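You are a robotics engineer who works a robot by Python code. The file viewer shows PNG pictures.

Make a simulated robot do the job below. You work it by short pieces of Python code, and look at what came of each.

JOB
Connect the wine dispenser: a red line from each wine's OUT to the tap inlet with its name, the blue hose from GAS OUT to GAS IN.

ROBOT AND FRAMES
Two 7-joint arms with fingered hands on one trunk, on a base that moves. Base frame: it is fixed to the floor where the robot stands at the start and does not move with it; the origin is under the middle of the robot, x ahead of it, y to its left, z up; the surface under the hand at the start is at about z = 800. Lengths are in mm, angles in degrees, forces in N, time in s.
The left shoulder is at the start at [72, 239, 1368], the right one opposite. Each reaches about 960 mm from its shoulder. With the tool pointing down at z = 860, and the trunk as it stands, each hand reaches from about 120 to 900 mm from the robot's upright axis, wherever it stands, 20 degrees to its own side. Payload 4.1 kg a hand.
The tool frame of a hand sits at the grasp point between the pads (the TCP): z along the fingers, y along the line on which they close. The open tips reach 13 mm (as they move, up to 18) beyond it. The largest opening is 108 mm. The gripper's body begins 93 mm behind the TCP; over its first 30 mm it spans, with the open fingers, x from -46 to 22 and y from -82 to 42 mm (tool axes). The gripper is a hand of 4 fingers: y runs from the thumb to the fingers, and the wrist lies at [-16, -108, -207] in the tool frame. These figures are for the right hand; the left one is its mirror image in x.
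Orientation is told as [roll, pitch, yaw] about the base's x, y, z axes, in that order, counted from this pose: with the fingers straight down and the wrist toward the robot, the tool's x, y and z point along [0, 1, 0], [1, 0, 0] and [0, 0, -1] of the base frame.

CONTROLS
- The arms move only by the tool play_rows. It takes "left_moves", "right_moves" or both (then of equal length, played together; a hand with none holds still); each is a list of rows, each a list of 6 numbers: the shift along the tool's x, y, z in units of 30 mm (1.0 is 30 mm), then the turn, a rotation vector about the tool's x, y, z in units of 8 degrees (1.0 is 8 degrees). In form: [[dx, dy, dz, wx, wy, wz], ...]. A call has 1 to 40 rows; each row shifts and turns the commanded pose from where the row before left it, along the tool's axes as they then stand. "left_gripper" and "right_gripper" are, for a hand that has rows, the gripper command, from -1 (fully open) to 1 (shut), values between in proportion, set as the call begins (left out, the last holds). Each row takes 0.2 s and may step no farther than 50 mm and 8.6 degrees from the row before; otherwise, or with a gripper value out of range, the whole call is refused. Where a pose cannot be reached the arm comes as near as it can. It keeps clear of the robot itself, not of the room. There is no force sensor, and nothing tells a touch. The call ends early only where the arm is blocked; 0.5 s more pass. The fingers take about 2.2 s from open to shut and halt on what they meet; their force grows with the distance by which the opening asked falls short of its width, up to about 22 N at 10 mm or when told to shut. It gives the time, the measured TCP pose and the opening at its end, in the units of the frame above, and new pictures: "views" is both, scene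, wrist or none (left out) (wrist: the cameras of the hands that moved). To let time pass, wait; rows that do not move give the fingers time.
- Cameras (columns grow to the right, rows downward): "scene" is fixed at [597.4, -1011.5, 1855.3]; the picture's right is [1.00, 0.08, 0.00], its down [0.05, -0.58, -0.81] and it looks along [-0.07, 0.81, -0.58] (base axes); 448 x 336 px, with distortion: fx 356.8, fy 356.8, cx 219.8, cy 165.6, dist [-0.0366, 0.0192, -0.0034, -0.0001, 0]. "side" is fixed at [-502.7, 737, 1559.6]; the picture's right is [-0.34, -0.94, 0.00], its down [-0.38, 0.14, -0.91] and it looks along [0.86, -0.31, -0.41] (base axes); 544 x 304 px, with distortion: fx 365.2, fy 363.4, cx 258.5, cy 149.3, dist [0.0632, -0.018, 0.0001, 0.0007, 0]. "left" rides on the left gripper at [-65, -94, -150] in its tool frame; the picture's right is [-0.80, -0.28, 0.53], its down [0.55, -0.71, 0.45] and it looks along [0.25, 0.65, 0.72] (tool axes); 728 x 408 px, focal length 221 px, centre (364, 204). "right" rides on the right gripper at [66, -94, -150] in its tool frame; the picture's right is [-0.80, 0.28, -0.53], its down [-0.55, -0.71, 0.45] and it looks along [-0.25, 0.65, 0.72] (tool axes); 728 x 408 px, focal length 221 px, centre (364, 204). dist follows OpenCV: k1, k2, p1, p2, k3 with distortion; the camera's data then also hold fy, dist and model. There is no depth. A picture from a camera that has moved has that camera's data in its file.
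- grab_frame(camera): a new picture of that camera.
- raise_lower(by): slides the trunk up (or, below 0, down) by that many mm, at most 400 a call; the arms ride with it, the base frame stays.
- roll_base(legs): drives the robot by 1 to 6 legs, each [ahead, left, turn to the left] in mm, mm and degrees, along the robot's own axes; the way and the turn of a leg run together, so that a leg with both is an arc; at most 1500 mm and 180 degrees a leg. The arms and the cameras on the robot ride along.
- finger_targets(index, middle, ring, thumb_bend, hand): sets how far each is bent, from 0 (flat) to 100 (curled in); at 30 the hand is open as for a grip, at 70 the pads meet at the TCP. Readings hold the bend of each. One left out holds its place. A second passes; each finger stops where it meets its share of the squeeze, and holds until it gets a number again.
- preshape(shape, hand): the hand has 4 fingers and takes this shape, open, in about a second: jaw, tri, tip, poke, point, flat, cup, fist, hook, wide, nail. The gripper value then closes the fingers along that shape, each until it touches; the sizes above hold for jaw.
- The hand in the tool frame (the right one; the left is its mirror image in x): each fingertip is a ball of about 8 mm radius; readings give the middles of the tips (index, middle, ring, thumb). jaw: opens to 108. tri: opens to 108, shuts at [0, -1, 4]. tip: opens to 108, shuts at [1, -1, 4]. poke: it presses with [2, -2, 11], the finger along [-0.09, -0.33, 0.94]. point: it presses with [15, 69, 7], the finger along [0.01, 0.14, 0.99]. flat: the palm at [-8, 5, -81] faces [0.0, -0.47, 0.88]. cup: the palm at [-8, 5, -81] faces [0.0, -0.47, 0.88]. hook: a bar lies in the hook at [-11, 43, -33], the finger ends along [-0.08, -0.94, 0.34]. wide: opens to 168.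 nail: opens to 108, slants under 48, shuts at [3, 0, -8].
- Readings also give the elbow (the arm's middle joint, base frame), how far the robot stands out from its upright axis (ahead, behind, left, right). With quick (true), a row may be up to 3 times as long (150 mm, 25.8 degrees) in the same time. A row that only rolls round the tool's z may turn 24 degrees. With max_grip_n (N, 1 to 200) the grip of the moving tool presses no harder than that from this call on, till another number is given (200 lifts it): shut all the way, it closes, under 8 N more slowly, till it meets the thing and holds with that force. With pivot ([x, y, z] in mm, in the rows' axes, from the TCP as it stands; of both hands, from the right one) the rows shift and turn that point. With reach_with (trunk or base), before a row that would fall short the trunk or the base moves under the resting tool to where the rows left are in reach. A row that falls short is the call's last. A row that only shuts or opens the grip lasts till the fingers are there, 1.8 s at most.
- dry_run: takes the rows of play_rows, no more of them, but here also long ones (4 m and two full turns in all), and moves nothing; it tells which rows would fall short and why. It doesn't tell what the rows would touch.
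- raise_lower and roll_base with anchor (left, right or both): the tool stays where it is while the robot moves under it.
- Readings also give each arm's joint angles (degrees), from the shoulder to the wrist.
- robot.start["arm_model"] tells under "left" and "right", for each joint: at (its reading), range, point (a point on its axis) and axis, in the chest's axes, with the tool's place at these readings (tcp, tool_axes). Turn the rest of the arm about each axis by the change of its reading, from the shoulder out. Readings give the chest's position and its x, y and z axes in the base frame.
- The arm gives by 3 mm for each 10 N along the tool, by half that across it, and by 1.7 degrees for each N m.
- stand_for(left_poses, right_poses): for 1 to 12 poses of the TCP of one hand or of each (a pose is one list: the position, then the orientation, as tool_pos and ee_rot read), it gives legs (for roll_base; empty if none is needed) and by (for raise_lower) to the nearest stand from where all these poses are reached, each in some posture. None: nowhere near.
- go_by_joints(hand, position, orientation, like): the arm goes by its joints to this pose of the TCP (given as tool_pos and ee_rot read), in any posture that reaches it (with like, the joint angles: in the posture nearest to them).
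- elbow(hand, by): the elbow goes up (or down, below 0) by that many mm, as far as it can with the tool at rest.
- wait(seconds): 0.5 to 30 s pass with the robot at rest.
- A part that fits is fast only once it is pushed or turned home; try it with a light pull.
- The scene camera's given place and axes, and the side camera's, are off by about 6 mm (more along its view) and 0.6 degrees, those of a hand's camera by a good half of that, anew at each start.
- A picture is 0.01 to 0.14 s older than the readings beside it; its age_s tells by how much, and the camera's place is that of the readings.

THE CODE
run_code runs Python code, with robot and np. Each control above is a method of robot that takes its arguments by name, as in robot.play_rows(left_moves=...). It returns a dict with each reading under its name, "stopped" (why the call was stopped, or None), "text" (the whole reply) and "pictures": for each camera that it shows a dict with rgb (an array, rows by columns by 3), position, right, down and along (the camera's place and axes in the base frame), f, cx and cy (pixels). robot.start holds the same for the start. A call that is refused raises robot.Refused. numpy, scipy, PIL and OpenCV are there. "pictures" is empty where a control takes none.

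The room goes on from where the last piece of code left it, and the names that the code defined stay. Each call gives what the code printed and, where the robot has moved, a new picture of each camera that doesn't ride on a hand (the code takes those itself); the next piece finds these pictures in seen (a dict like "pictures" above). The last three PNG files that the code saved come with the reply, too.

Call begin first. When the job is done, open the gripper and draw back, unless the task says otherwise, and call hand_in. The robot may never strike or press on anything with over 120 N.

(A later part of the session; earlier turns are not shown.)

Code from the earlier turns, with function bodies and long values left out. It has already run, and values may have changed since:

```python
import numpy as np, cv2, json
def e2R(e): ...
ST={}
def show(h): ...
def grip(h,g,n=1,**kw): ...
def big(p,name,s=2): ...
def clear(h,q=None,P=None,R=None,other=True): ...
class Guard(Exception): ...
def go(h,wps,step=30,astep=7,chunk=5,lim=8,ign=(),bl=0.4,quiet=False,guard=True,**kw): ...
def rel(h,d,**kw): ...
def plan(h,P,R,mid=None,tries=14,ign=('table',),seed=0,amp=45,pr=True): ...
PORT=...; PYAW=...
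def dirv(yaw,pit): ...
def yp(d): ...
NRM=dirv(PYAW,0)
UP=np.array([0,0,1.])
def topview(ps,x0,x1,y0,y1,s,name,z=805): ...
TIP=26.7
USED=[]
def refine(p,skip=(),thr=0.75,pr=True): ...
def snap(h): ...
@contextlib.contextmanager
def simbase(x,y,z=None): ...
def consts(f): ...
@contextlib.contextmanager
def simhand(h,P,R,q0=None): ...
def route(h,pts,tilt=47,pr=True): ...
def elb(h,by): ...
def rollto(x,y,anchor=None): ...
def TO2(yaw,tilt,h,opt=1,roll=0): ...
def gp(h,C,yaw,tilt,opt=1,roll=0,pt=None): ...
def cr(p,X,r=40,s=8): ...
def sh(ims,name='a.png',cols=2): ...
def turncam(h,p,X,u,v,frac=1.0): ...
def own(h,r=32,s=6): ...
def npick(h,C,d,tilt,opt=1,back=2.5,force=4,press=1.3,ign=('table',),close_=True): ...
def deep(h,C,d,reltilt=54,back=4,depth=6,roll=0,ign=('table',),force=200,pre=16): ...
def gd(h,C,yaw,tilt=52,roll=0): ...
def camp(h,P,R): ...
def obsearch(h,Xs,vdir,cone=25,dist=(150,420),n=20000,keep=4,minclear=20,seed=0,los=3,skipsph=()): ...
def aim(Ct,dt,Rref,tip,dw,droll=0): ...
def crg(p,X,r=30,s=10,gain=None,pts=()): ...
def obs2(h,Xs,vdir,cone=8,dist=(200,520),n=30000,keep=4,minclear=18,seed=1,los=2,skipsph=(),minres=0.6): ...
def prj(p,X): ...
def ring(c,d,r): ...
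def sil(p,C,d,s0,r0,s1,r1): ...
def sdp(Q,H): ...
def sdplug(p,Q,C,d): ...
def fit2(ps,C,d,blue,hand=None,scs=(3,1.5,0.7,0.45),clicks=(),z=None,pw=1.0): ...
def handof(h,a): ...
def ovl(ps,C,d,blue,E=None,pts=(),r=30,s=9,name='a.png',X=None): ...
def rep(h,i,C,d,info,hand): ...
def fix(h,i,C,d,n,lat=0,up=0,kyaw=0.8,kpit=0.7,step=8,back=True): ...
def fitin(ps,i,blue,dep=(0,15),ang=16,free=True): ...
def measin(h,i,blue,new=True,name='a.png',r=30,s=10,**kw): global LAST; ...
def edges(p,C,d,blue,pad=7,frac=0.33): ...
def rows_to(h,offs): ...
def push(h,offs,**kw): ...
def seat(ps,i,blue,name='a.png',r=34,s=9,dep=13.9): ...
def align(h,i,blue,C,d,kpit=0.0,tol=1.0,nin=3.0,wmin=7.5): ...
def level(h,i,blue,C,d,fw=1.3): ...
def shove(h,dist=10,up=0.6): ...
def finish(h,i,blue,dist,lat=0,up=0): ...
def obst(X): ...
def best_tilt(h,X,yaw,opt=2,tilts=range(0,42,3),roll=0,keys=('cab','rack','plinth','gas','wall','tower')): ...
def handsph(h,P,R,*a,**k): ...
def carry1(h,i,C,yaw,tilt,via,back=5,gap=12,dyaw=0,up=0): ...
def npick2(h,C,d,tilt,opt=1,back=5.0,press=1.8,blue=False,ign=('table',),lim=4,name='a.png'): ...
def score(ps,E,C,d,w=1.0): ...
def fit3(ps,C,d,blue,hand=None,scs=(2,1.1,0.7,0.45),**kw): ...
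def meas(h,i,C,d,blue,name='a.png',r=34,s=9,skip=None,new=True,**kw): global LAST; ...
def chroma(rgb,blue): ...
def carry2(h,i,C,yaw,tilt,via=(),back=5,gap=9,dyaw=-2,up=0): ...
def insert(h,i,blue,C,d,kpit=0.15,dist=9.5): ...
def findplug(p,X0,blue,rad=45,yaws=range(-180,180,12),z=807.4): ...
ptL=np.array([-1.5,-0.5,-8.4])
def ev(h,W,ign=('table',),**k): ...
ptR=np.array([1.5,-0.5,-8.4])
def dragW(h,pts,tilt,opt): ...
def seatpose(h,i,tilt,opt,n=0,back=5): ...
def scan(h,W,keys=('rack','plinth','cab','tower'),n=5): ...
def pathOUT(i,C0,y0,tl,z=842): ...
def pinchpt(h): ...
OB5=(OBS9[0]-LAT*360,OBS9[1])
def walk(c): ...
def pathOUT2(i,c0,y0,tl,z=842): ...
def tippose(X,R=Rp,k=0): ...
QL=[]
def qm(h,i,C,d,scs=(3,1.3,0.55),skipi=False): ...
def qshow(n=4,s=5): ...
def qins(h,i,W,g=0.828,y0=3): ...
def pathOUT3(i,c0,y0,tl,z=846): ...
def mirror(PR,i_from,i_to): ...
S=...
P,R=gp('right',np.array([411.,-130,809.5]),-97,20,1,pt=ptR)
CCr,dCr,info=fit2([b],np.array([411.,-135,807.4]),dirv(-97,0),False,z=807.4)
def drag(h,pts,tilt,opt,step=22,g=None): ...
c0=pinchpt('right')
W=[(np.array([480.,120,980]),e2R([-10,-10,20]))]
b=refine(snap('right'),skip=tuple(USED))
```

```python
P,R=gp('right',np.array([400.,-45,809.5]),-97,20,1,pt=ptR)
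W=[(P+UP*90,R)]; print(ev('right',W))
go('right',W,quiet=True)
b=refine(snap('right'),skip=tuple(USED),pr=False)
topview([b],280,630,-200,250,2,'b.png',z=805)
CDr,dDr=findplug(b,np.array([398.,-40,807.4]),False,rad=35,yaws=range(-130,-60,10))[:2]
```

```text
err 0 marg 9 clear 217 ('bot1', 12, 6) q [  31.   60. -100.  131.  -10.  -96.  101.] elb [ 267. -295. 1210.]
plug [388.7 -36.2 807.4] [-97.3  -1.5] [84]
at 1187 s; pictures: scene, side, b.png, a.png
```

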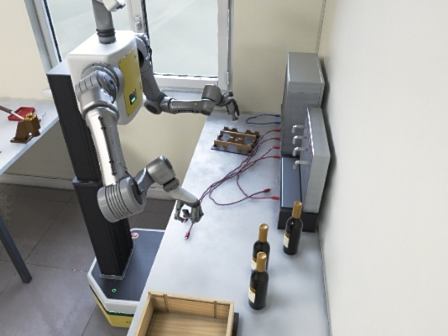

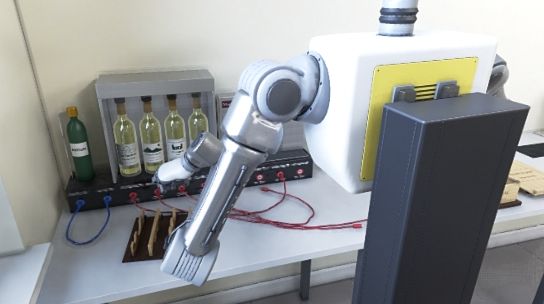

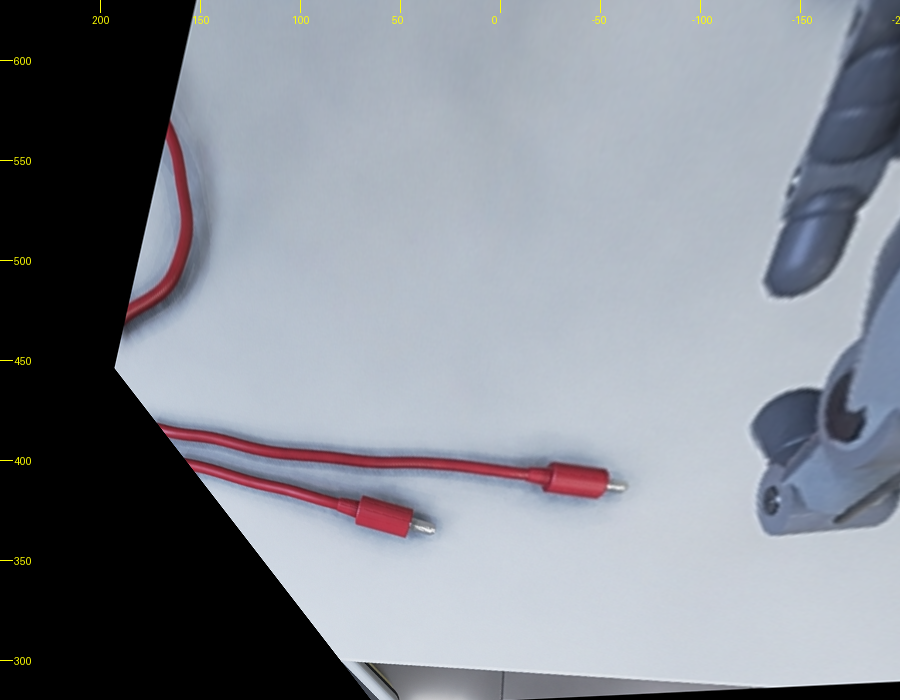

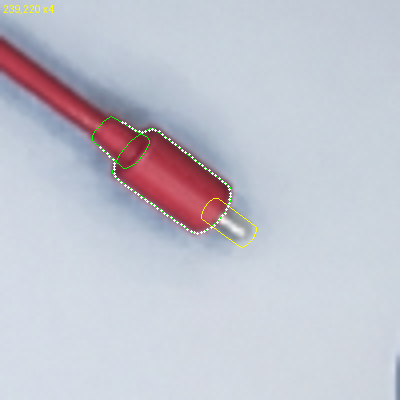

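```python
CEr,dEr=findplug(b,np.array([372.,58,807.4]),False,rad=20,yaws=range(-130,-70,10))[:2]
npick2('right',CDr,dDr,20,opt=1,back=3,press=3)
c0=pinchpt('right')
drag('right',[((c0[0]+2,c0[1],821),-96),((440,-35,822),-60),((510,-15,822),-25),((568,18,821),5),((570,20,811),5)],20,1,g=0.828)
grip('right',0.48,max_grip_n=200)
rel('right',UP*45,ign=('table',),quiet=True)
P,R=gp('right',CEr+UP*2,yp(dEr)[0],20,1,pt=ptR)
W=[(P+UP*75,R)]; print(ev('right',W))
go('right',W,quiet=True)
b=refine(snap('right'),skip=tuple(USED),pr=False)
topview([b],280,730,-200,250,2,'b.png',z=805)
```

```text
plug [370.9  58.2 807.5] [-105.4    0.1] [137]
off [ 0.8  1.2 -0. ] lag z 0.5 mid z 810.1 ax 2.1 lat 1.8 yaw 2.3 map ax 1.8 lat 1.8 [77]
err 0 marg 27 clear 87 ('bot1', 37, 17) q [ 31.  51. -72.  74. -59.  28.  65.] elb [ 298. -256. 1180.]
w 12.6 t 1197.5
err 0 marg 0 clear 124 ('bot1', 39, 0) q [  44.   38. -115.  130.    8. -115.  126.] elb [ 368. -179. 1166.]
at 1207 s; pictures: scene, side, a.png, b.png
```

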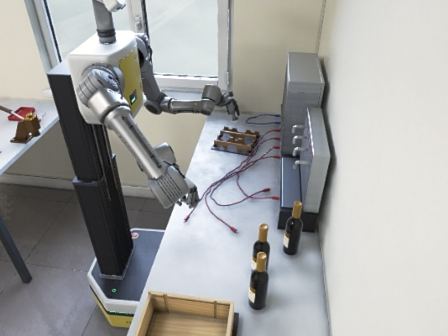

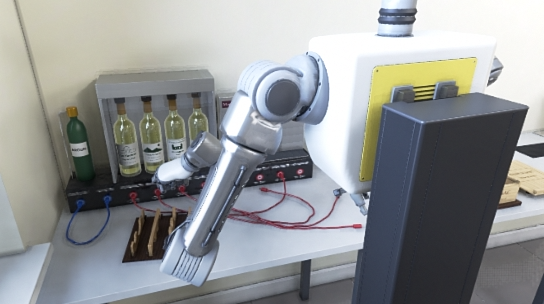

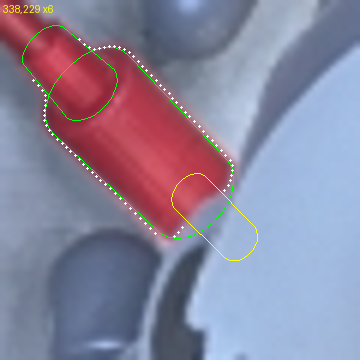

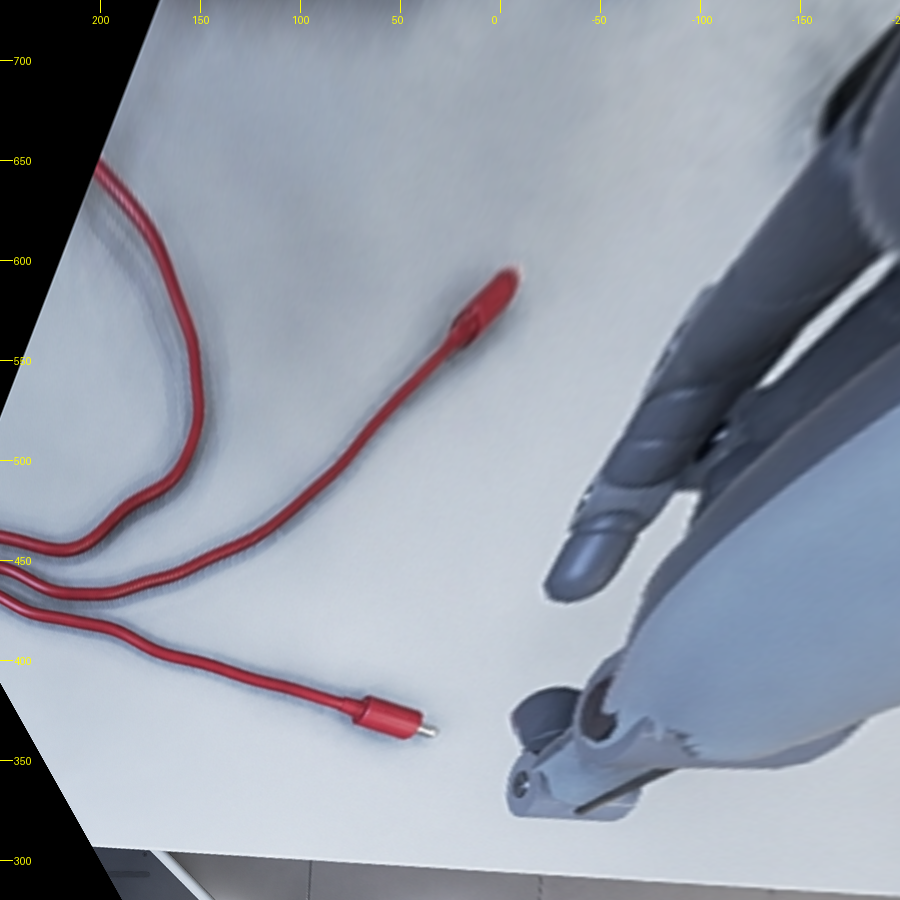

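```python
CDr=np.array([582.,4,807.4]); dDr=dirv(-42,0)
npick2('right',CEr,dEr,20,opt=1,back=3,press=3.5)
c0=pinchpt('right')
drag('right',[((c0[0]+2,c0[1],823),-103),((420,70,828),-65),((490,95,828),-25),((556,118,822),10),((558,119,811),10)],20,1,g=0.828)
grip('right',0.48,max_grip_n=200)
rel('right',UP*45,ign=('table',),quiet=True)
W=[(np.array([480.,100,960]),e2R([-5,-20,10]))]; print(ev('right',W))
go('right',W,quiet=True); show('right')
b=refine(snap('right'),skip=tuple(USED),pr=False)
topview([b],330,780,-100,400,2,'b.png',z=805)
```

```text
off [-1.  1. -0.] lag z 1.0 mid z 810.5 ax 1.2 lat -2.7 yaw 0.2 map ax -0.4 lat -2.8 [78]
err 0 marg 4 clear 156 ('bot1', 35, 18) q [  78.   30. -140.   75. -112.  -23.  168.] elb [ 491.  -78. 1324.]
w 11.9 t 1214.7
err 0 marg 14 clear 158 ('bot1', 34, 0) q [  43.   52. -107.  130.  -29.  -86.  107.] elb [ 340. -248. 1211.]
right [479.9 101.1 957.9] [ -4.5 -19.6  10. ] w 28.5 elb [ 335.9 -249.4 1210.4] q [  42.3   52.5 -106.6  130.   -28.9  -85.2  106.8] t 1221.9
at 1222 s; pictures: scene, side, a.png, b.png
```

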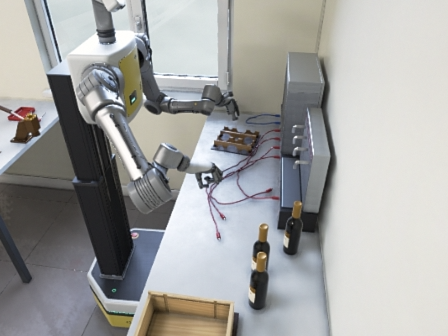

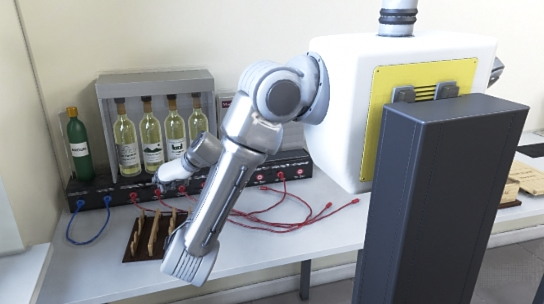

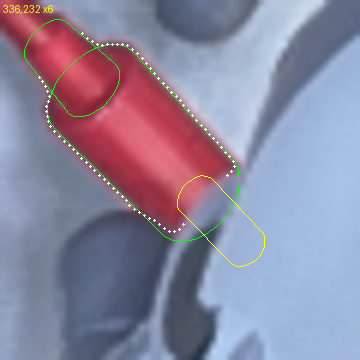

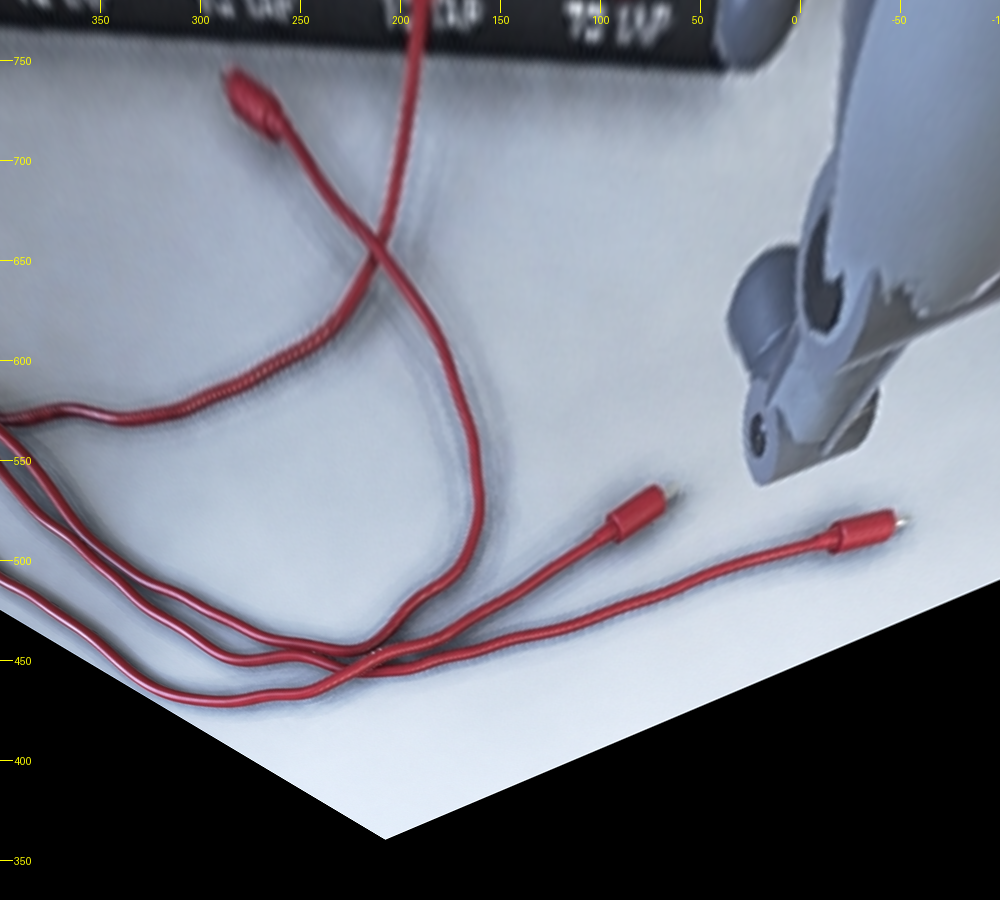

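```python
CEr,dEr=findplug(b,np.array([526.,82,807.4]),False,rad=20,yaws=range(-90,-30,10))[:2]
CDr,dDr=findplug(b,np.array([515.,-32,807.4]),False,rad=20,yaws=range(-100,-50,10))[:2]
CCr,dCr=np.array([726.,274,807.4]),dirv(38,0)
for by in (450,500):
  with simbase(87,by,1390):
    with simhand('right',*seatpose('right',0,30,2,n=-60),np.array([19.,15,-31,70,-24,-81,140])):
      for nm,Cx,ys in (('C',CCr,(38,)),('E',CEr,(-58,-50)),('D',CDr,(-77,-65))):
        for y in ys:
          P,R=gp('right',Cx+UP*2-dirv(y,0)*5,y,30,2,pt=ptR)
          print(by,nm,y,ev('right',[(P+UP*35,R),(P,R)],ign=('table','other')))
```

```text
plug [521.   82.9 807.4] [-56.3  -0.8] [72]
plug [512.3 -28.5 807.4] [-76.   -1.1] [63]
450 C 38 err 0 marg 39 clear 14 ('plinth', 10, 6) q [ 16.  19. -46.  76. -22. -58. 124.] elb [ 286.  113. 1041.]
450 E -58 err 0 marg 0 clear 100 ('plinth', 15, 0) q [   5.    0.  -13.   77.  -36. -110.  168.] elb [ 218.  214. 1011.]
450 E -50 err 0 marg 2 clear 103 ('plinth', 15, 0) q [   2.    4.  -18.   81.  -34. -108.  165.] elb [ 198.  192. 1009.]
450 D -77 err 0 marg 0 clear 96 ('plinth', 15, 0) q [  12.    4.    5.   68.  -33. -110.  171.] elb [ 267.  184. 1023.]
450 D -65 err 0 marg 2 clear 99 ('plinth', 15, 0) q [   7.    9.   -6.   75.  -28. -108.  167.] elb [ 228.  152. 1017.]
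500 C 38 err 0 marg 42 clear 14 ('plinth', 10, 6) q [ 15.  23. -44.  77. -20. -55. 122.] elb [ 275.  134. 1047.]
500 E -58 err 0 marg 1 clear 100 ('plinth', 15, 0) q [   5.    6.  -12.   78.  -31. -109.  167.] elb [ 217.  226. 1012.]
500 E -50 err 0 marg 5 clear 103 ('plinth', 15, 0) q [   2.    8.  -16.   82.  -31. -106.  162.] elb [ 196.  212. 1011.]
500 D -77 err 0 marg 0 clear 96 ('plinth', 15, 0) q [  12.   11.    1.   66.  -24. -109.  172.] elb [ 268.  186. 1030.]
500 D -65 err 0 marg 5 clear 99 ('plinth', 15, 0) q [   7.   14.   -4.   73.  -24. -105.  166.] elb [ 231.  172. 1023.]
at 1222 s; pictures: a.png
```

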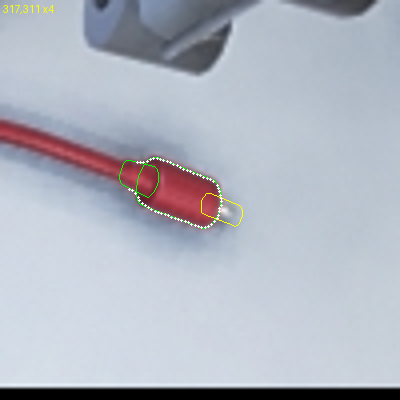

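```python
go('right',[(np.array([560.,0,990]),e2R([0,-25,0]))],quiet=True)
elb('right',-200)
W=[(np.array([600.,0,985]),e2R([28,-5,-70]))]; print(ev('right',W))
go('right',W,quiet=True); show('right'); show('left')
O2=mirror(OB5,5,2)
for sd in range(6):
    W=plan('left',np.array([570.,400,1090]),O2[1],tries=14,seed=sd,pr=False); print(sd,ev('left',W))
```

```text
elbow None [115.6, -230.2, 1090.5] [ -2.  42. -39. 125. -23. -56.  64.] dp [ 0.6 -0.6 -0.3] {}
err 0 marg 22 clear 132 ('bot1', 10, 10) q [  4.   4. -23. 111. -38. -88.  96.] elb [ 163.   -8. 1008.]
right [599.9   0.4 984.9] [ 27.9  -5.2 -69.8] w 28.5 elb [ 174.1  -52.6 1016.5] q [  5.5  11.9 -28.7 112.9 -33.5 -92.9 102.4] t 1230.0
left [556.7 646.7 979.5] [-29.6   0.2  82.8] w 26.7 elb [ 128.   662.2 1045.9] q [ -1.9  28.1 -19.9 119.9 -18.5 -94.1 115.3] t 1230.0
0 err 0 marg 21 clear 107 ('rack', 35, 24) q [  6.  14.  -0.  79. -50.  85.  31.] elb [ 187.  580. 1024.]
1 err 0 marg 8 clear 58 ('rack', 37, 20) q [  45.   60.  -82.   83. -147.  -75.  164.] elb [ 343.  773. 1266.]
2 err 0 marg 22 clear 100 ('rack', 35, 22) q [  7.   9.   7.  78. -56.  90.  34.] elb [ 192.  549. 1018.]
3 err 0 marg 21 clear 104 ('rack', 35, 22) q [  6.  14.  -0.  79. -50.  85.  31.] elb [ 187.  579. 1023.]
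4 err 0 marg 5 clear 75 ('rack', 37, 19) q [  41.   60.  -75.   83. -151.  -73.  167.] elb [ 330.  777. 1253.]
5 err 0 marg 22 clear 108 ('rack', 34, 24) q [  6.  14.  -0.  79. -50.  85.  31.] elb [ 187.  580. 1024.]
at 1230 s; pictures: scene, side
```

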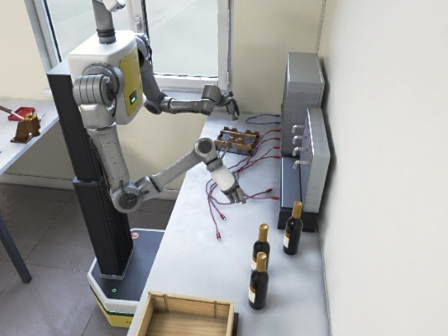

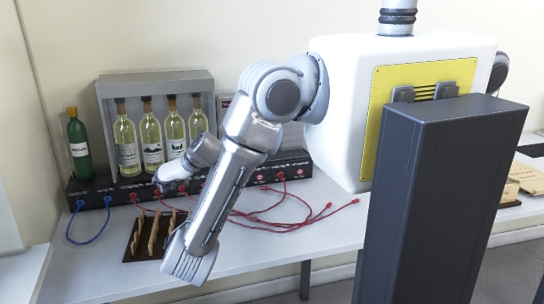

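```python
W=plan('left',np.array([570.,400,1090]),O2[1],tries=14,seed=0,pr=False)
go('left',W,quiet=True); show('left')
with simbase(87,490):
    for h in ('left','right'): print(h,{k:round(v[0]) for k,v in clear(h,q=np.array(ST[h+'_joint angles']),other=False).items() if v[0]<160})
print([ (k,ST[k]) for k in ST if 'stand' in k or 'out' in k])
```

```text
left [ 572.   398.6 1089.4] [  90.   -44.9 -143.5] w 26.7 elb [ 182.3  598.2 1023.8] q [  6.   17.1  -4.5  80.4 -46.1  81.6  28.9] t 1237.8
left {'wall': 127, 'sill': 147, 'table': 126, 'rack': 113}
right {'bot0': 157, 'bot1': 132, 'table': 157}
[('stands out', [581.0, 289.0, 419.0, 373.0]), ("left joints allow a turn about the tool's z of", [340.0, -260.0]), ("right joints allow a turn about the tool's z of", [50.0, -360.0]), ('right hand out of reach, approached as far as the arm can', "row 7 (row 7: the arm would meet the robot's body; short by 4.0 mm and 0.0 degrees)"), ('left hand out of reach, approached as far as the arm can', 'row 1')]
at 1238 s; pictures: scene, side
```

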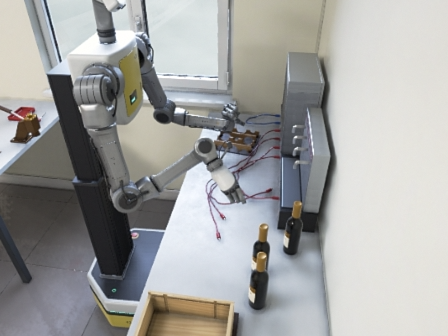

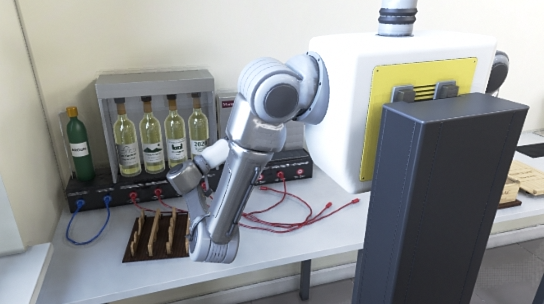

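```python
rollto(87,490)
show('left');show('right')
print(ev('left',[O2]))
P,R=gp('right',CCr+UP*2,30,30,2,pt=ptR)
W=[(P+UP*50-dCr*45,R)]; print(ev('right',W))
go('right',W,quiet=True,ign=('table',))
b=refine(snap('right'),skip=tuple(USED),pr=True)
topview([b],560,800,150,420,3,'b.png',z=805)
C_,d_,info=fit2([b],CCr,dCr,False,z=807.4); print(C_,yp(d_),info['n'])
ovl([b],C_,d_,False,E=info['E'],r=50,s=5)
```

```text
base None [87.8, 491.6, -0.3] [93.0, 490.5, 1387.7]
left [ 620.2  636.9 1089.7] [  89.8  -45.  -143.4] w 26.7 elb [ 233.3  834.4 1027.1] q [  5.9  17.2  -4.5  80.4 -46.1  81.5  29.1] t 1240.0
right [649.7 238.4 984.2] [ 27.8  -5.1 -69.8] w 28.5 elb [ 224.3  186.7 1016.2] q [  5.5  11.9 -28.7 112.9 -33.5 -93.  102.3] t 1240.0
err 0 marg 30 clear 30 ('cab', 15, 4) q [ 26.  11.  -9.  49. -46.  85.  17.] elb [ 362.  780. 1062.]
err 0 marg 37 clear 50 ('plinth', 14, 4) q [  6.  15. -30.  91. -26. -66. 110.] elb [ 223.  165. 1018.]
refine right ports [0, 2, 3] marks 21 e [-0.7 -0.2  1.1  0.   0.  -0.1] med res 0.07 px
[720.6 270.  807.4] [49.2 -1.1] [102]
at 1242 s; pictures: scene, side, b.png, a.png
```

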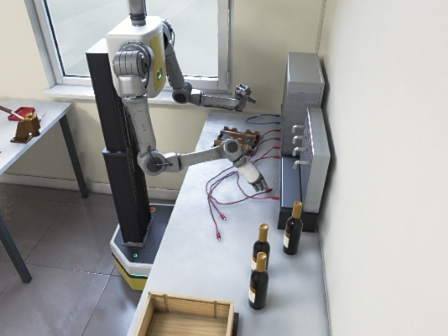

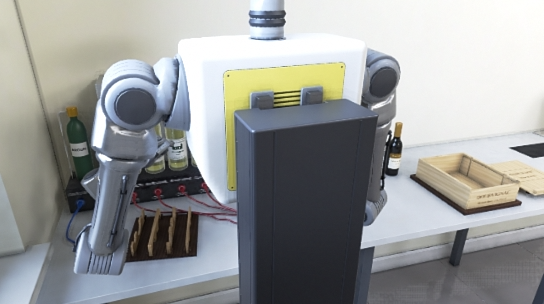

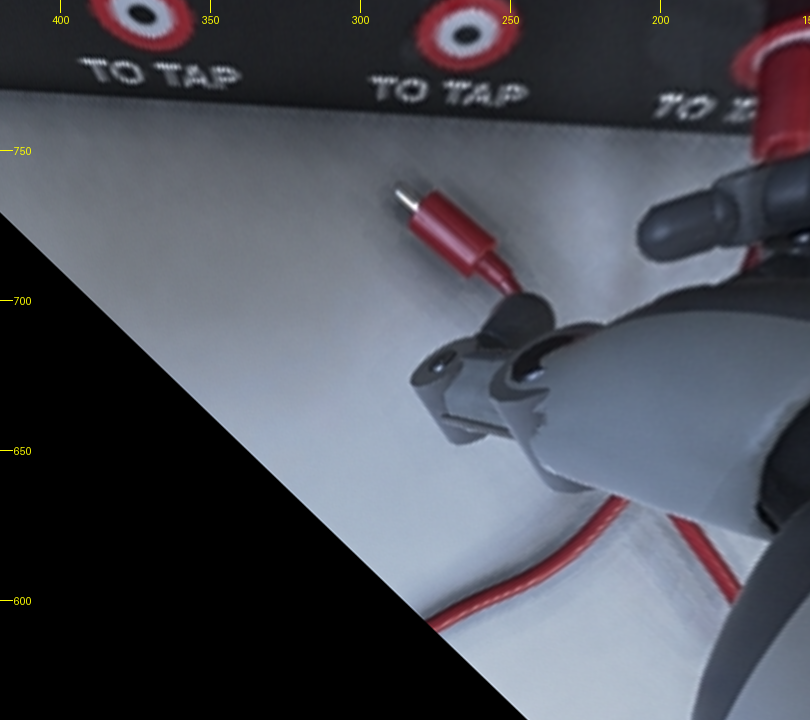

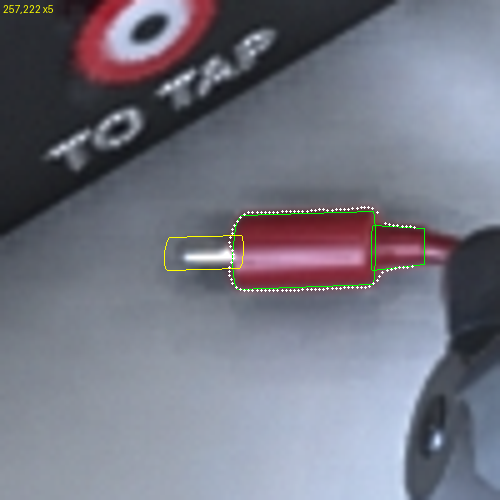

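```python
go('left',[O2],quiet=True); show('left')
a=refine(snap('left'),skip=tuple(USED),pr=True)
C_,d_,info=fit2([b,a],C_,d_,False); print(C_,yp(d_),info['n'])
ovl([b,a],C_,d_,False,E=info['E'],r=40,s=6)
S=handsph('right',*gp('right',C_,40,30,2,pt=ptR)); print(type(S),np.shape(S), S[:2] if len(S)>2 else [np.shape(s) for s in S])
```

```text
left [ 739.1  562.8 1056.5] [  89.8  -44.9 -143.5] w 26.7 elb [ 357.5  785.1 1059.5] q [ 24.8  11.6  -9.8  51.1 -44.9  83.5  17.1] t 1243.7
refine left ports [2, 3] marks 6 e [-0.2 -0.5  1.9 -0.  -0.1  0.1] med res 0.05 px
[719.6 270.3 809.6] [46.5 -7.5] [105, 63]
Traceback (most recent call last):
  File "code311", line 5, in <module>
    S=handsph('right',*gp('right',C_,40,30,2,pt=ptR)); print(type(S),np.shape(S), S[:2] if len(S)>2 else [np.shape(s) for s in S])
                                                                     ~~~~~~~~^^^
ValueError: setting an array element with a sequence. The requested array has an inhomogeneous shape after 2 dimensions. The detected shape was (2, 16) + inhomogeneous part.
at 1244 s; pictures: scene, side, a.png
```

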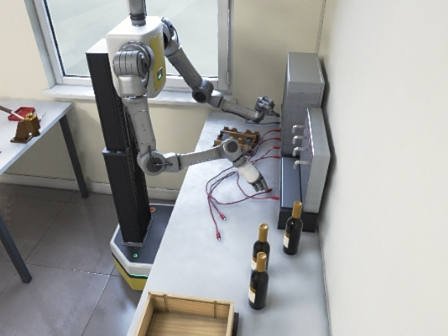

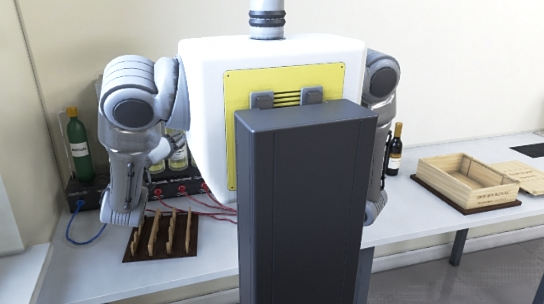

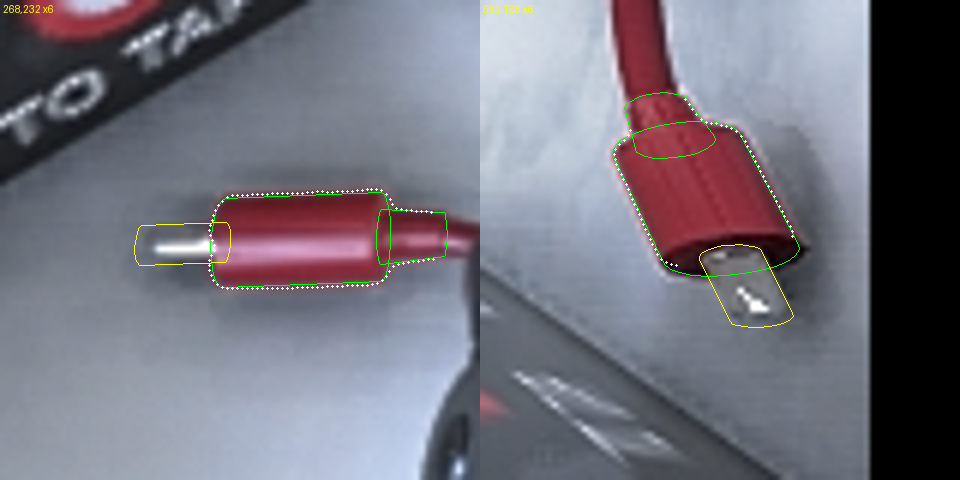

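```python
CCr,dCr=C_.copy(),dirv(yp(d_)[0],0)
def segd(h,P,R,A,B):
    Cs,rs=handsph(h,P,R); Cs=np.array(Cs); rs=np.array(rs,float)
    u=B-A; t=np.clip((Cs-A)@u/(u@u),0,1); dd=np.linalg.norm(Cs-(A+t[:,None]*u),axis=1)-rs-7
    return round(dd.min()),int(dd.argmin())
for y in (46,38,30):
  for tl in (24,30):
    P,R=gp('right',np.r_[CCr[:2],809.5]-dCr*5,y,tl,2,pt=ptR)
    print(y,tl,{k:(round(v[0]),v[1]) for k,v in clear('right',P=P,R=R,other=False).items() if k in('tower','plinth','cab')},'Aplug',segd('right',P,R,PORT[1],PORT[1]-NRM*36),'Acord',segd('right',P,R,PORT[1]-NRM*36,np.array([670,200,822.])))
for tl in (20,24,30):
    P,R=seatpose('right',2,tl,2,n=15)
    print(tl,{k:(round(v[0]),v[1]) for k,v in clear('right',P=P,R=R,other=False).items() if k in('tower','plinth','cab')},segd('right',P,R,PORT[1],PORT[1]-NRM*36))
```

```text
46 24 {'plinth': (12, 10), 'cab': (151, 0), 'tower': (114, 10)} Aplug (12, 12) Acord (6, 12)
46 30 {'plinth': (14, 10), 'cab': (168, 0), 'tower': (117, 10)} Aplug (13, 12) Acord (5, 12)
38 24 {'plinth': (17, 10), 'cab': (137, 0), 'tower': (119, 10)} Aplug (15, 12) Acord (5, 12)
38 30 {'plinth': (20, 10), 'cab': (154, 0), 'tower': (122, 10)} Aplug (17, 12) Acord (3, 12)
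30 24 {'plinth': (23, 10), 'cab': (123, 0), 'tower': (124, 10)} Aplug (21, 12) Acord (4, 12)
30 30 {'plinth': (25, 14), 'cab': (140, 0), 'tower': (127, 10)} Aplug (21, 10) Acord (3, 12)
20 {'plinth': (9, 14), 'cab': (50, 0), 'tower': (34, 0)} (41, 10)
24 {'plinth': (9, 14), 'cab': (52, 0), 'tower': (43, 0)} (40, 10)
30 {'plinth': (9, 14), 'cab': (59, 0), 'tower': (58, 0)} (40, 10)
at 1244 s; pictures: none, as the robot has not moved
```

```python
npick2('right',np.r_[CCr[:2],807.4],dirv(43,0),25,opt=2,back=5,press=3); show('right')
a=refine(snap('left'),skip=tuple(USED),pr=False); b=refine(snap('right'),skip=tuple(USED),pr=False)
C_,d_,info=fit2([b,a],CCr,dirv(46,-7),False); print(C_,yp(d_),info['n']); rep('right',2,C_,d_,info,handof('right',b))
ovl([b,a],C_,d_,False,E=info['E'],r=40,s=6)
```

```text
off [1. 0. 0.] lag z 0.7 mid z 809.7 ax 5.7 lat -2.9 yaw 7.1 map ax 5.6 lat -0.8 [108]
right [716.4 268.9 801.8] [ 24.9   0.  -47.3] w 29.0 elb [ 257.   159.5 1031.4] q [ 10.6  16.7 -33.9  80.6 -19.7 -56.1 103.3] t 1246.1
[719.5 270.1 809.6] [47.1 -6.5] [114, 56]
t 1246.1 w 29.0 tip n -25.5 lat 15.6 up -33.7 | yaw 50.7 pit -6.5 | off ax 5.4 lat -1.3 up 0.5 [114, 56] [0.5 0.2]
at 1246 s; pictures: scene, side, a.png
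```

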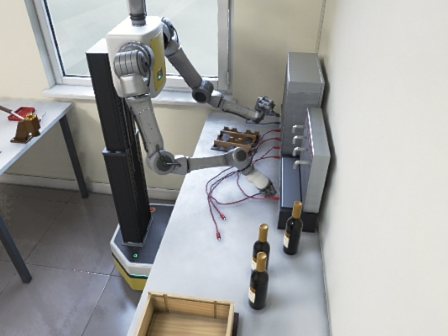

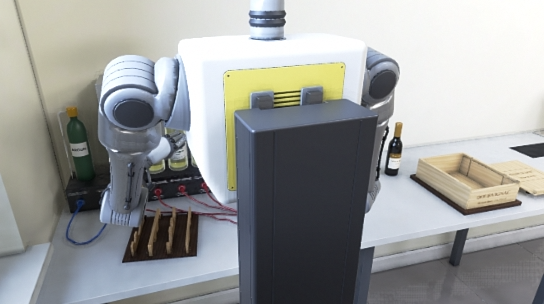

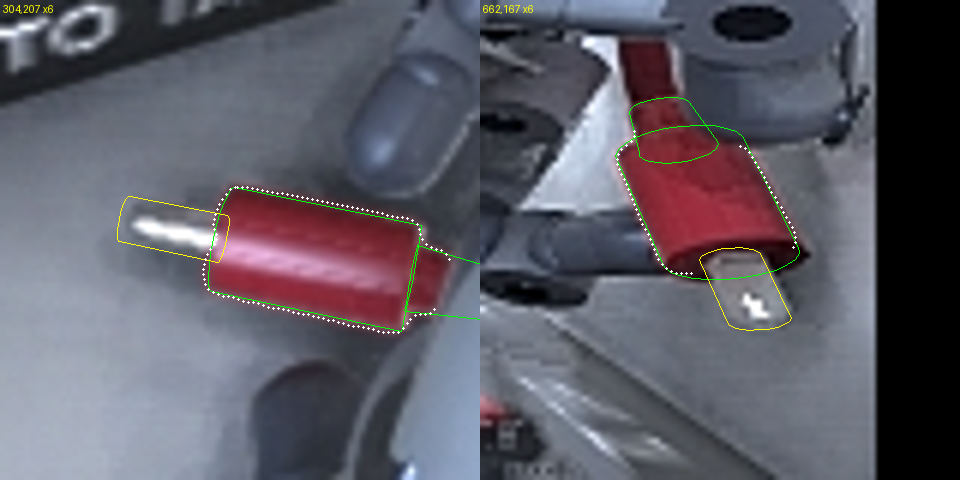

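```python
c0=pinchpt('right')
def frontpose(h,i,tl,dyaw=0,n=-9.5,up=0):
    return gp(h,PORT[i]+NRM*(n-TIP-5)+UP*up,PYAW+dyaw,tl,2,pt=ptL if h=='left' else ptR)
W=dragW('right',[((c0[0]-1,c0[1],822),42),((716,271,836),15)],25,2)+[frontpose('right',2,27,-5)]
print(ev('right',W))
ok=qins('right',2,W,y0=2); print(ok)
```

```text
err 0 marg 20 clear 17 ('plinth', 10, 0) q [ 21.  -3. -22.  63. -39. -88. 139.] elb [ 317.  290. 1039.]
t 1249.2 w 11.5 tip n -9.3 lat 2.6 up 6.0 | yaw 7.9 pit 9.6 | off ax 3.7 lat -0.5 up 1.7 [81, 49] [-0.2  0.1]
t 1251.9 w 11.5 tip n -3.2 lat 2.3 up 1.0 | yaw 6.2 pit 9.0 | off ax 3.5 lat -0.1 up 3.5 [80, 45] [-0.1  0.1]
lag [0.2 0.7 0.5] w 11.5
t 1254.6 w 11.5 tip n 3.1 lat -1.0 up -4.8 | yaw 4.7 pit -0.0 | off ax 2.6 lat -1.1 up 1.9 [95, 26] [-0.1 -0.1]
t 1256.2 w 12.2 tip n -1.4 lat -1.1 up 2.7 | yaw 0.7 pit 3.9 | off ax 2.3 lat -1.0 up 2.6 [105, 27] [ 0.2 -0. ]
lag [ 0.4 -0.4 -0.1] w 9.1
t 1259.3 w 9.1 tip n 0.6 lat -2.3 up -5.1 | yaw 3.3 pit -3.2 | off ax -2.6 lat -4.6 up -1.5 [31, 13] [-0.1 -0.1]
GUARD lost?
False
at 1259 s; pictures: scene, side, t.png, a.png
```

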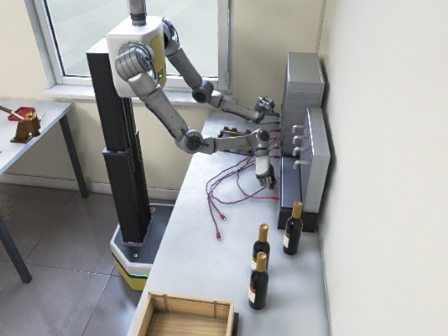

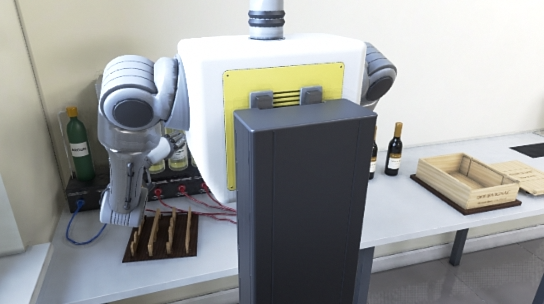

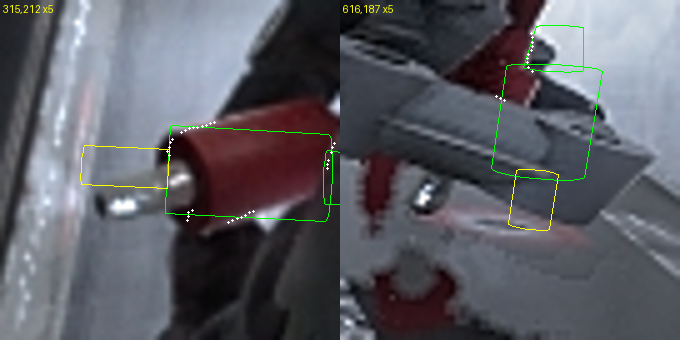

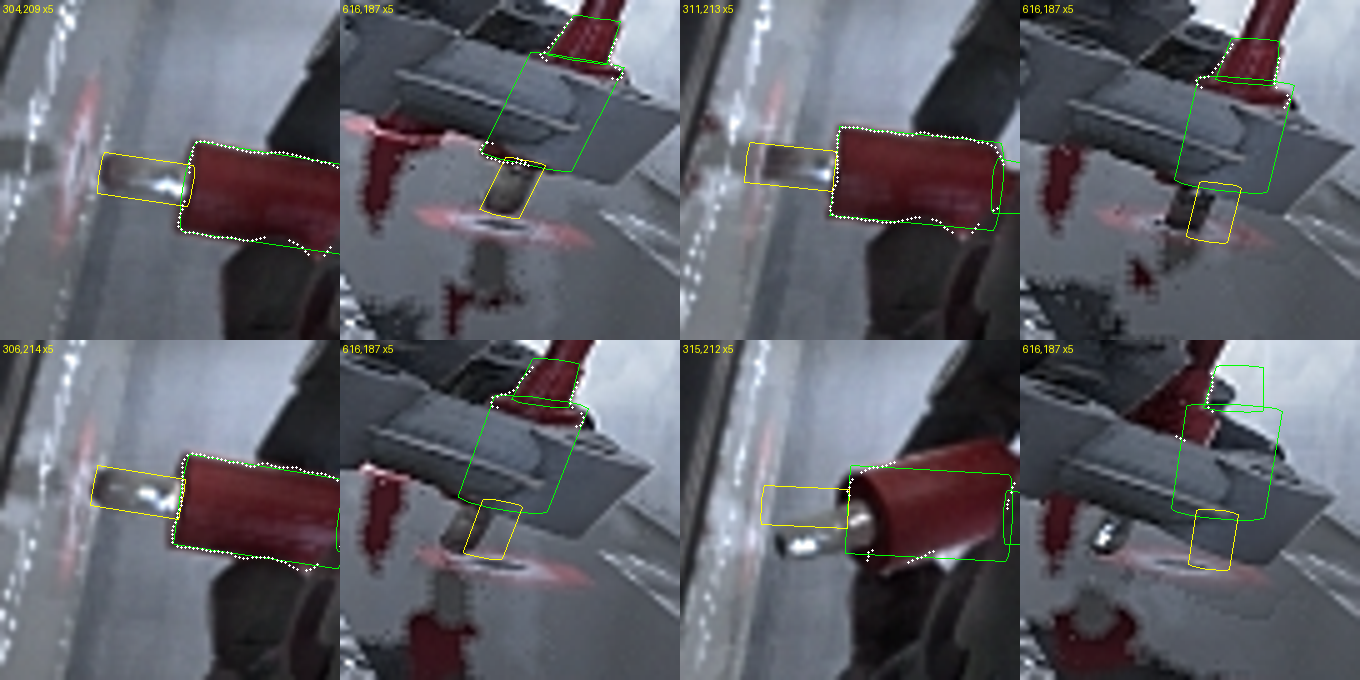

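```python
rel('right',-NRM*25,ign=('table','plinth'),quiet=True)
a=refine(snap('left'),skip=tuple(USED),pr=False); b=refine(snap('right'),skip=tuple(USED),pr=False)
X=pinchpt('right'); print(X,ST['right_grip_width'])
sh([crg(b,X,r=55,s=6),crg(a,X,r=55,s=6)])
```

```text
[711.  277.4 835.9] 7.7
at 1260 s; pictures: scene, side, a.png
```

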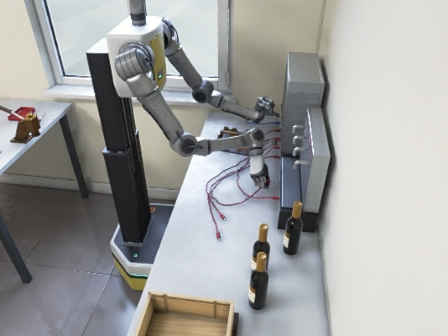

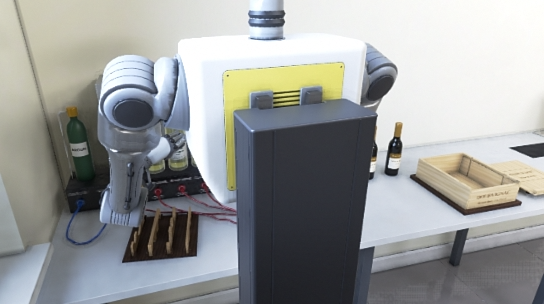

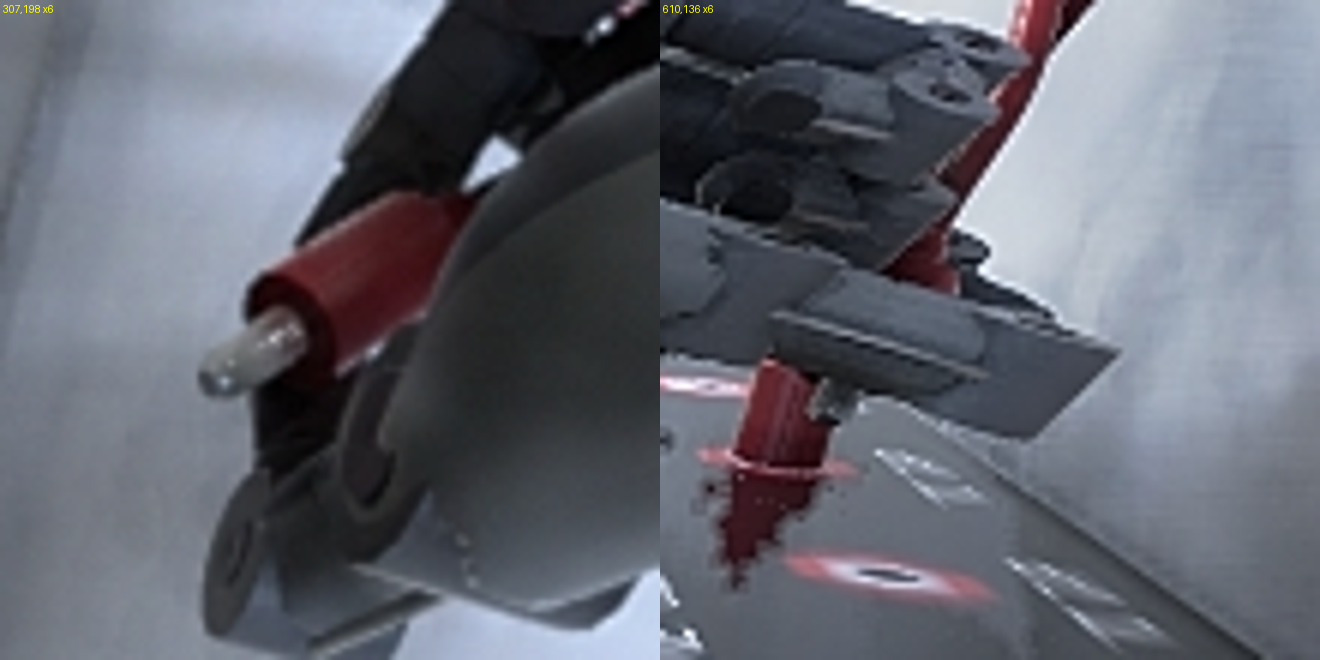

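```python
W=dragW('right',[((690,282,826),0),((680,285,811),5)],25,2); print(ev('right',W))
go('right',W,ign=('table',),step=10,lim=2,quiet=True)
grip('right',0.4,max_grip_n=200)
rel('right',UP*40,ign=('table',),quiet=True,step=10)
rel('right',np.array([-45,-25,10.]),quiet=True)
a=refine(snap('left'),skip=tuple(USED),pr=False); b=refine(snap('right'),skip=tuple(USED),pr=False)
topview([b],560,800,150,420,3,'b.png',z=805)
sh([crg(a,np.array([700,280,810.]),r=70,s=5)],'a.png',cols=1)
```

```text
err 0 marg 25 clear 49 ('plinth', 15, 0) q [ 14.   7. -38.  74. -29. -86. 137.] elb [ 279.  225. 1023.]
at 1265 s; pictures: scene, side, b.png, a.png
```

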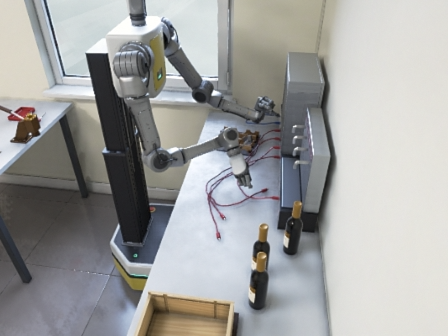

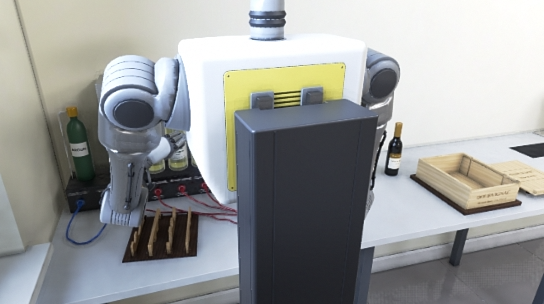

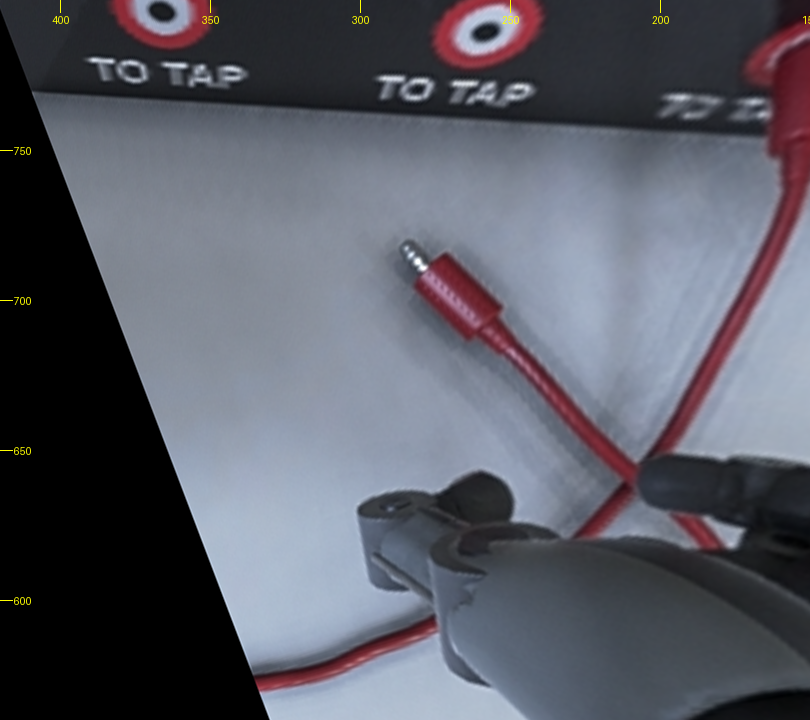

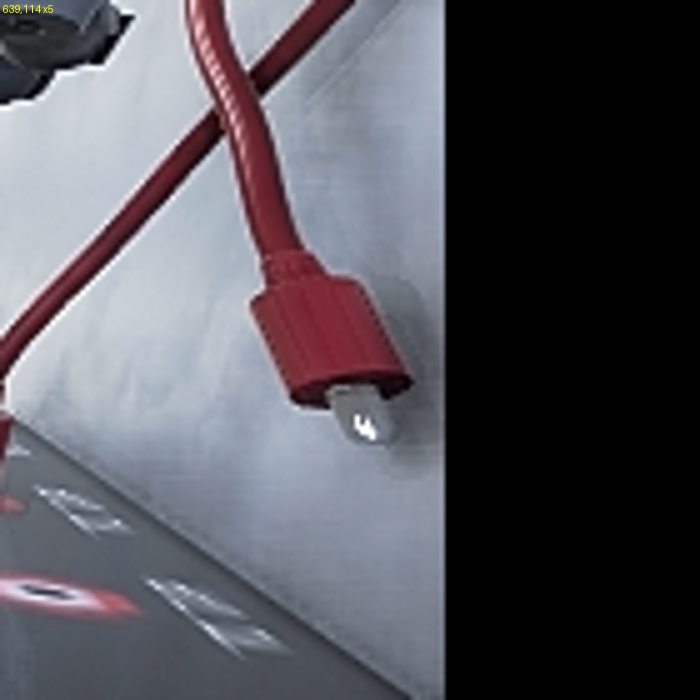

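```python
C_,d_,info=fit2([b,a],np.array([700.,268,809]),dirv(47,-5),False); print(C_,yp(d_),info['n'])
CCr,dCr=C_.copy(),d_.copy()
npick2('right',np.r_[CCr[:2],807.4],dirv(44,0),31,opt=2,back=6.5,press=2); show('right')
a=refine(snap('left'),skip=tuple(USED),pr=False); b=refine(snap('right'),skip=tuple(USED),pr=False)
C_,d_,info=fit2([b,a],CCr,dCr,False); print(C_,yp(d_),info['n']); rep('right',2,C_,d_,info,handof('right',b))
ovl([b,a],C_,d_,False,E=info['E'],r=40,s=6)
def qins(h,i,W,g=0.828,y0=3,p0=6,step=24):
    global QS
    QL.clear()
    try:
        if W is not None:
            if g is not None: grip(h,g,max_grip_n=200)
            go(h,W,ign=('table',),chunk=40,step=step,astep=7,lim=2,quiet=True,guard=False)
        dn=dirv(PYAW+y0,p0); C,d,e=qm(h,i,PORT[i]-NRM*9-dn*TIP,dn)
        for k in range(3):
            y,p=yp(d)
            fix(h,i,C,d,-2.8,kyaw=0.7 if k==0 else 0.3,kpit=0.1)
            dn=dirv(PYAW+(y-PYAW)*0.5,p*0.9); C,d,e=qm(h,i,PORT[i]-NRM*2.8-dn*TIP,dn,scs=(2.2,1.0,0.55),skipi=True)
            if max(abs(e[1]),abs(e[2]))<3: break
        else: raise Guard('not aligned')
        la,u=-e[1],-e[2]+0.1; n0=-1.6-e[0]; y1,p1=yp(d)
        push(h,[(min(n0,0.5),la,u),(n0,la,u),(n0+3,la,u),(n0+6.2,la,u)])
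        C,d,e=qm(h,i,PORT[i]+NRM*3.3-d*TIP,d,scs=(1.6,0.9,0.55),skipi=True)
        QS=(C,d,e)
        if not(e[0]>2.2 and max(abs(e[1]),abs(e[2]))<2.3): raise Guard('not in?')
        y,p=yp(d); y-=PYAW
        if abs(p)>4.5 or abs(y)>4.5:
            la,u=27*np.sin(np.radians(y))*0.9,27*np.sin(np.radians(p))*0.9
            push(h,[(0.4,la*.5,u*.5),(1.0,la,u)])
        shove(h,9.5,0.3)
        return True
    except Guard as ex:
        print('GUARD',ex); return False
    finally:
        qshow()
```

```text
[698.8 269.2 809.9] [41.  -8.8] [105, 64]
off [-0.   0.4  0. ] lag z 0.5 mid z 810.5 ax 6.9 lat -0.6 yaw -1.8 map ax 6.5 lat 0.3 [106]
right [697.6 266.2 801.5] [ 31.2   0.1 -46.1] w 28.0 elb [ 250.1  101.  1044.9] q [  9.8  26.5 -44.3  84.5 -20.5 -50.9 119.7] t 1270.1
[699.5 268.9 808.6] [41.9 -0.4] [110, 60]
t 1270.1 w 28.0 tip n -43.5 lat 11.6 up -31.8 | yaw 45.5 pit -0.4 | off ax 6.7 lat -0.2 up -1.8 [110, 60] [0.6 0.3]
at 1270 s; pictures: scene, side, a.png
```

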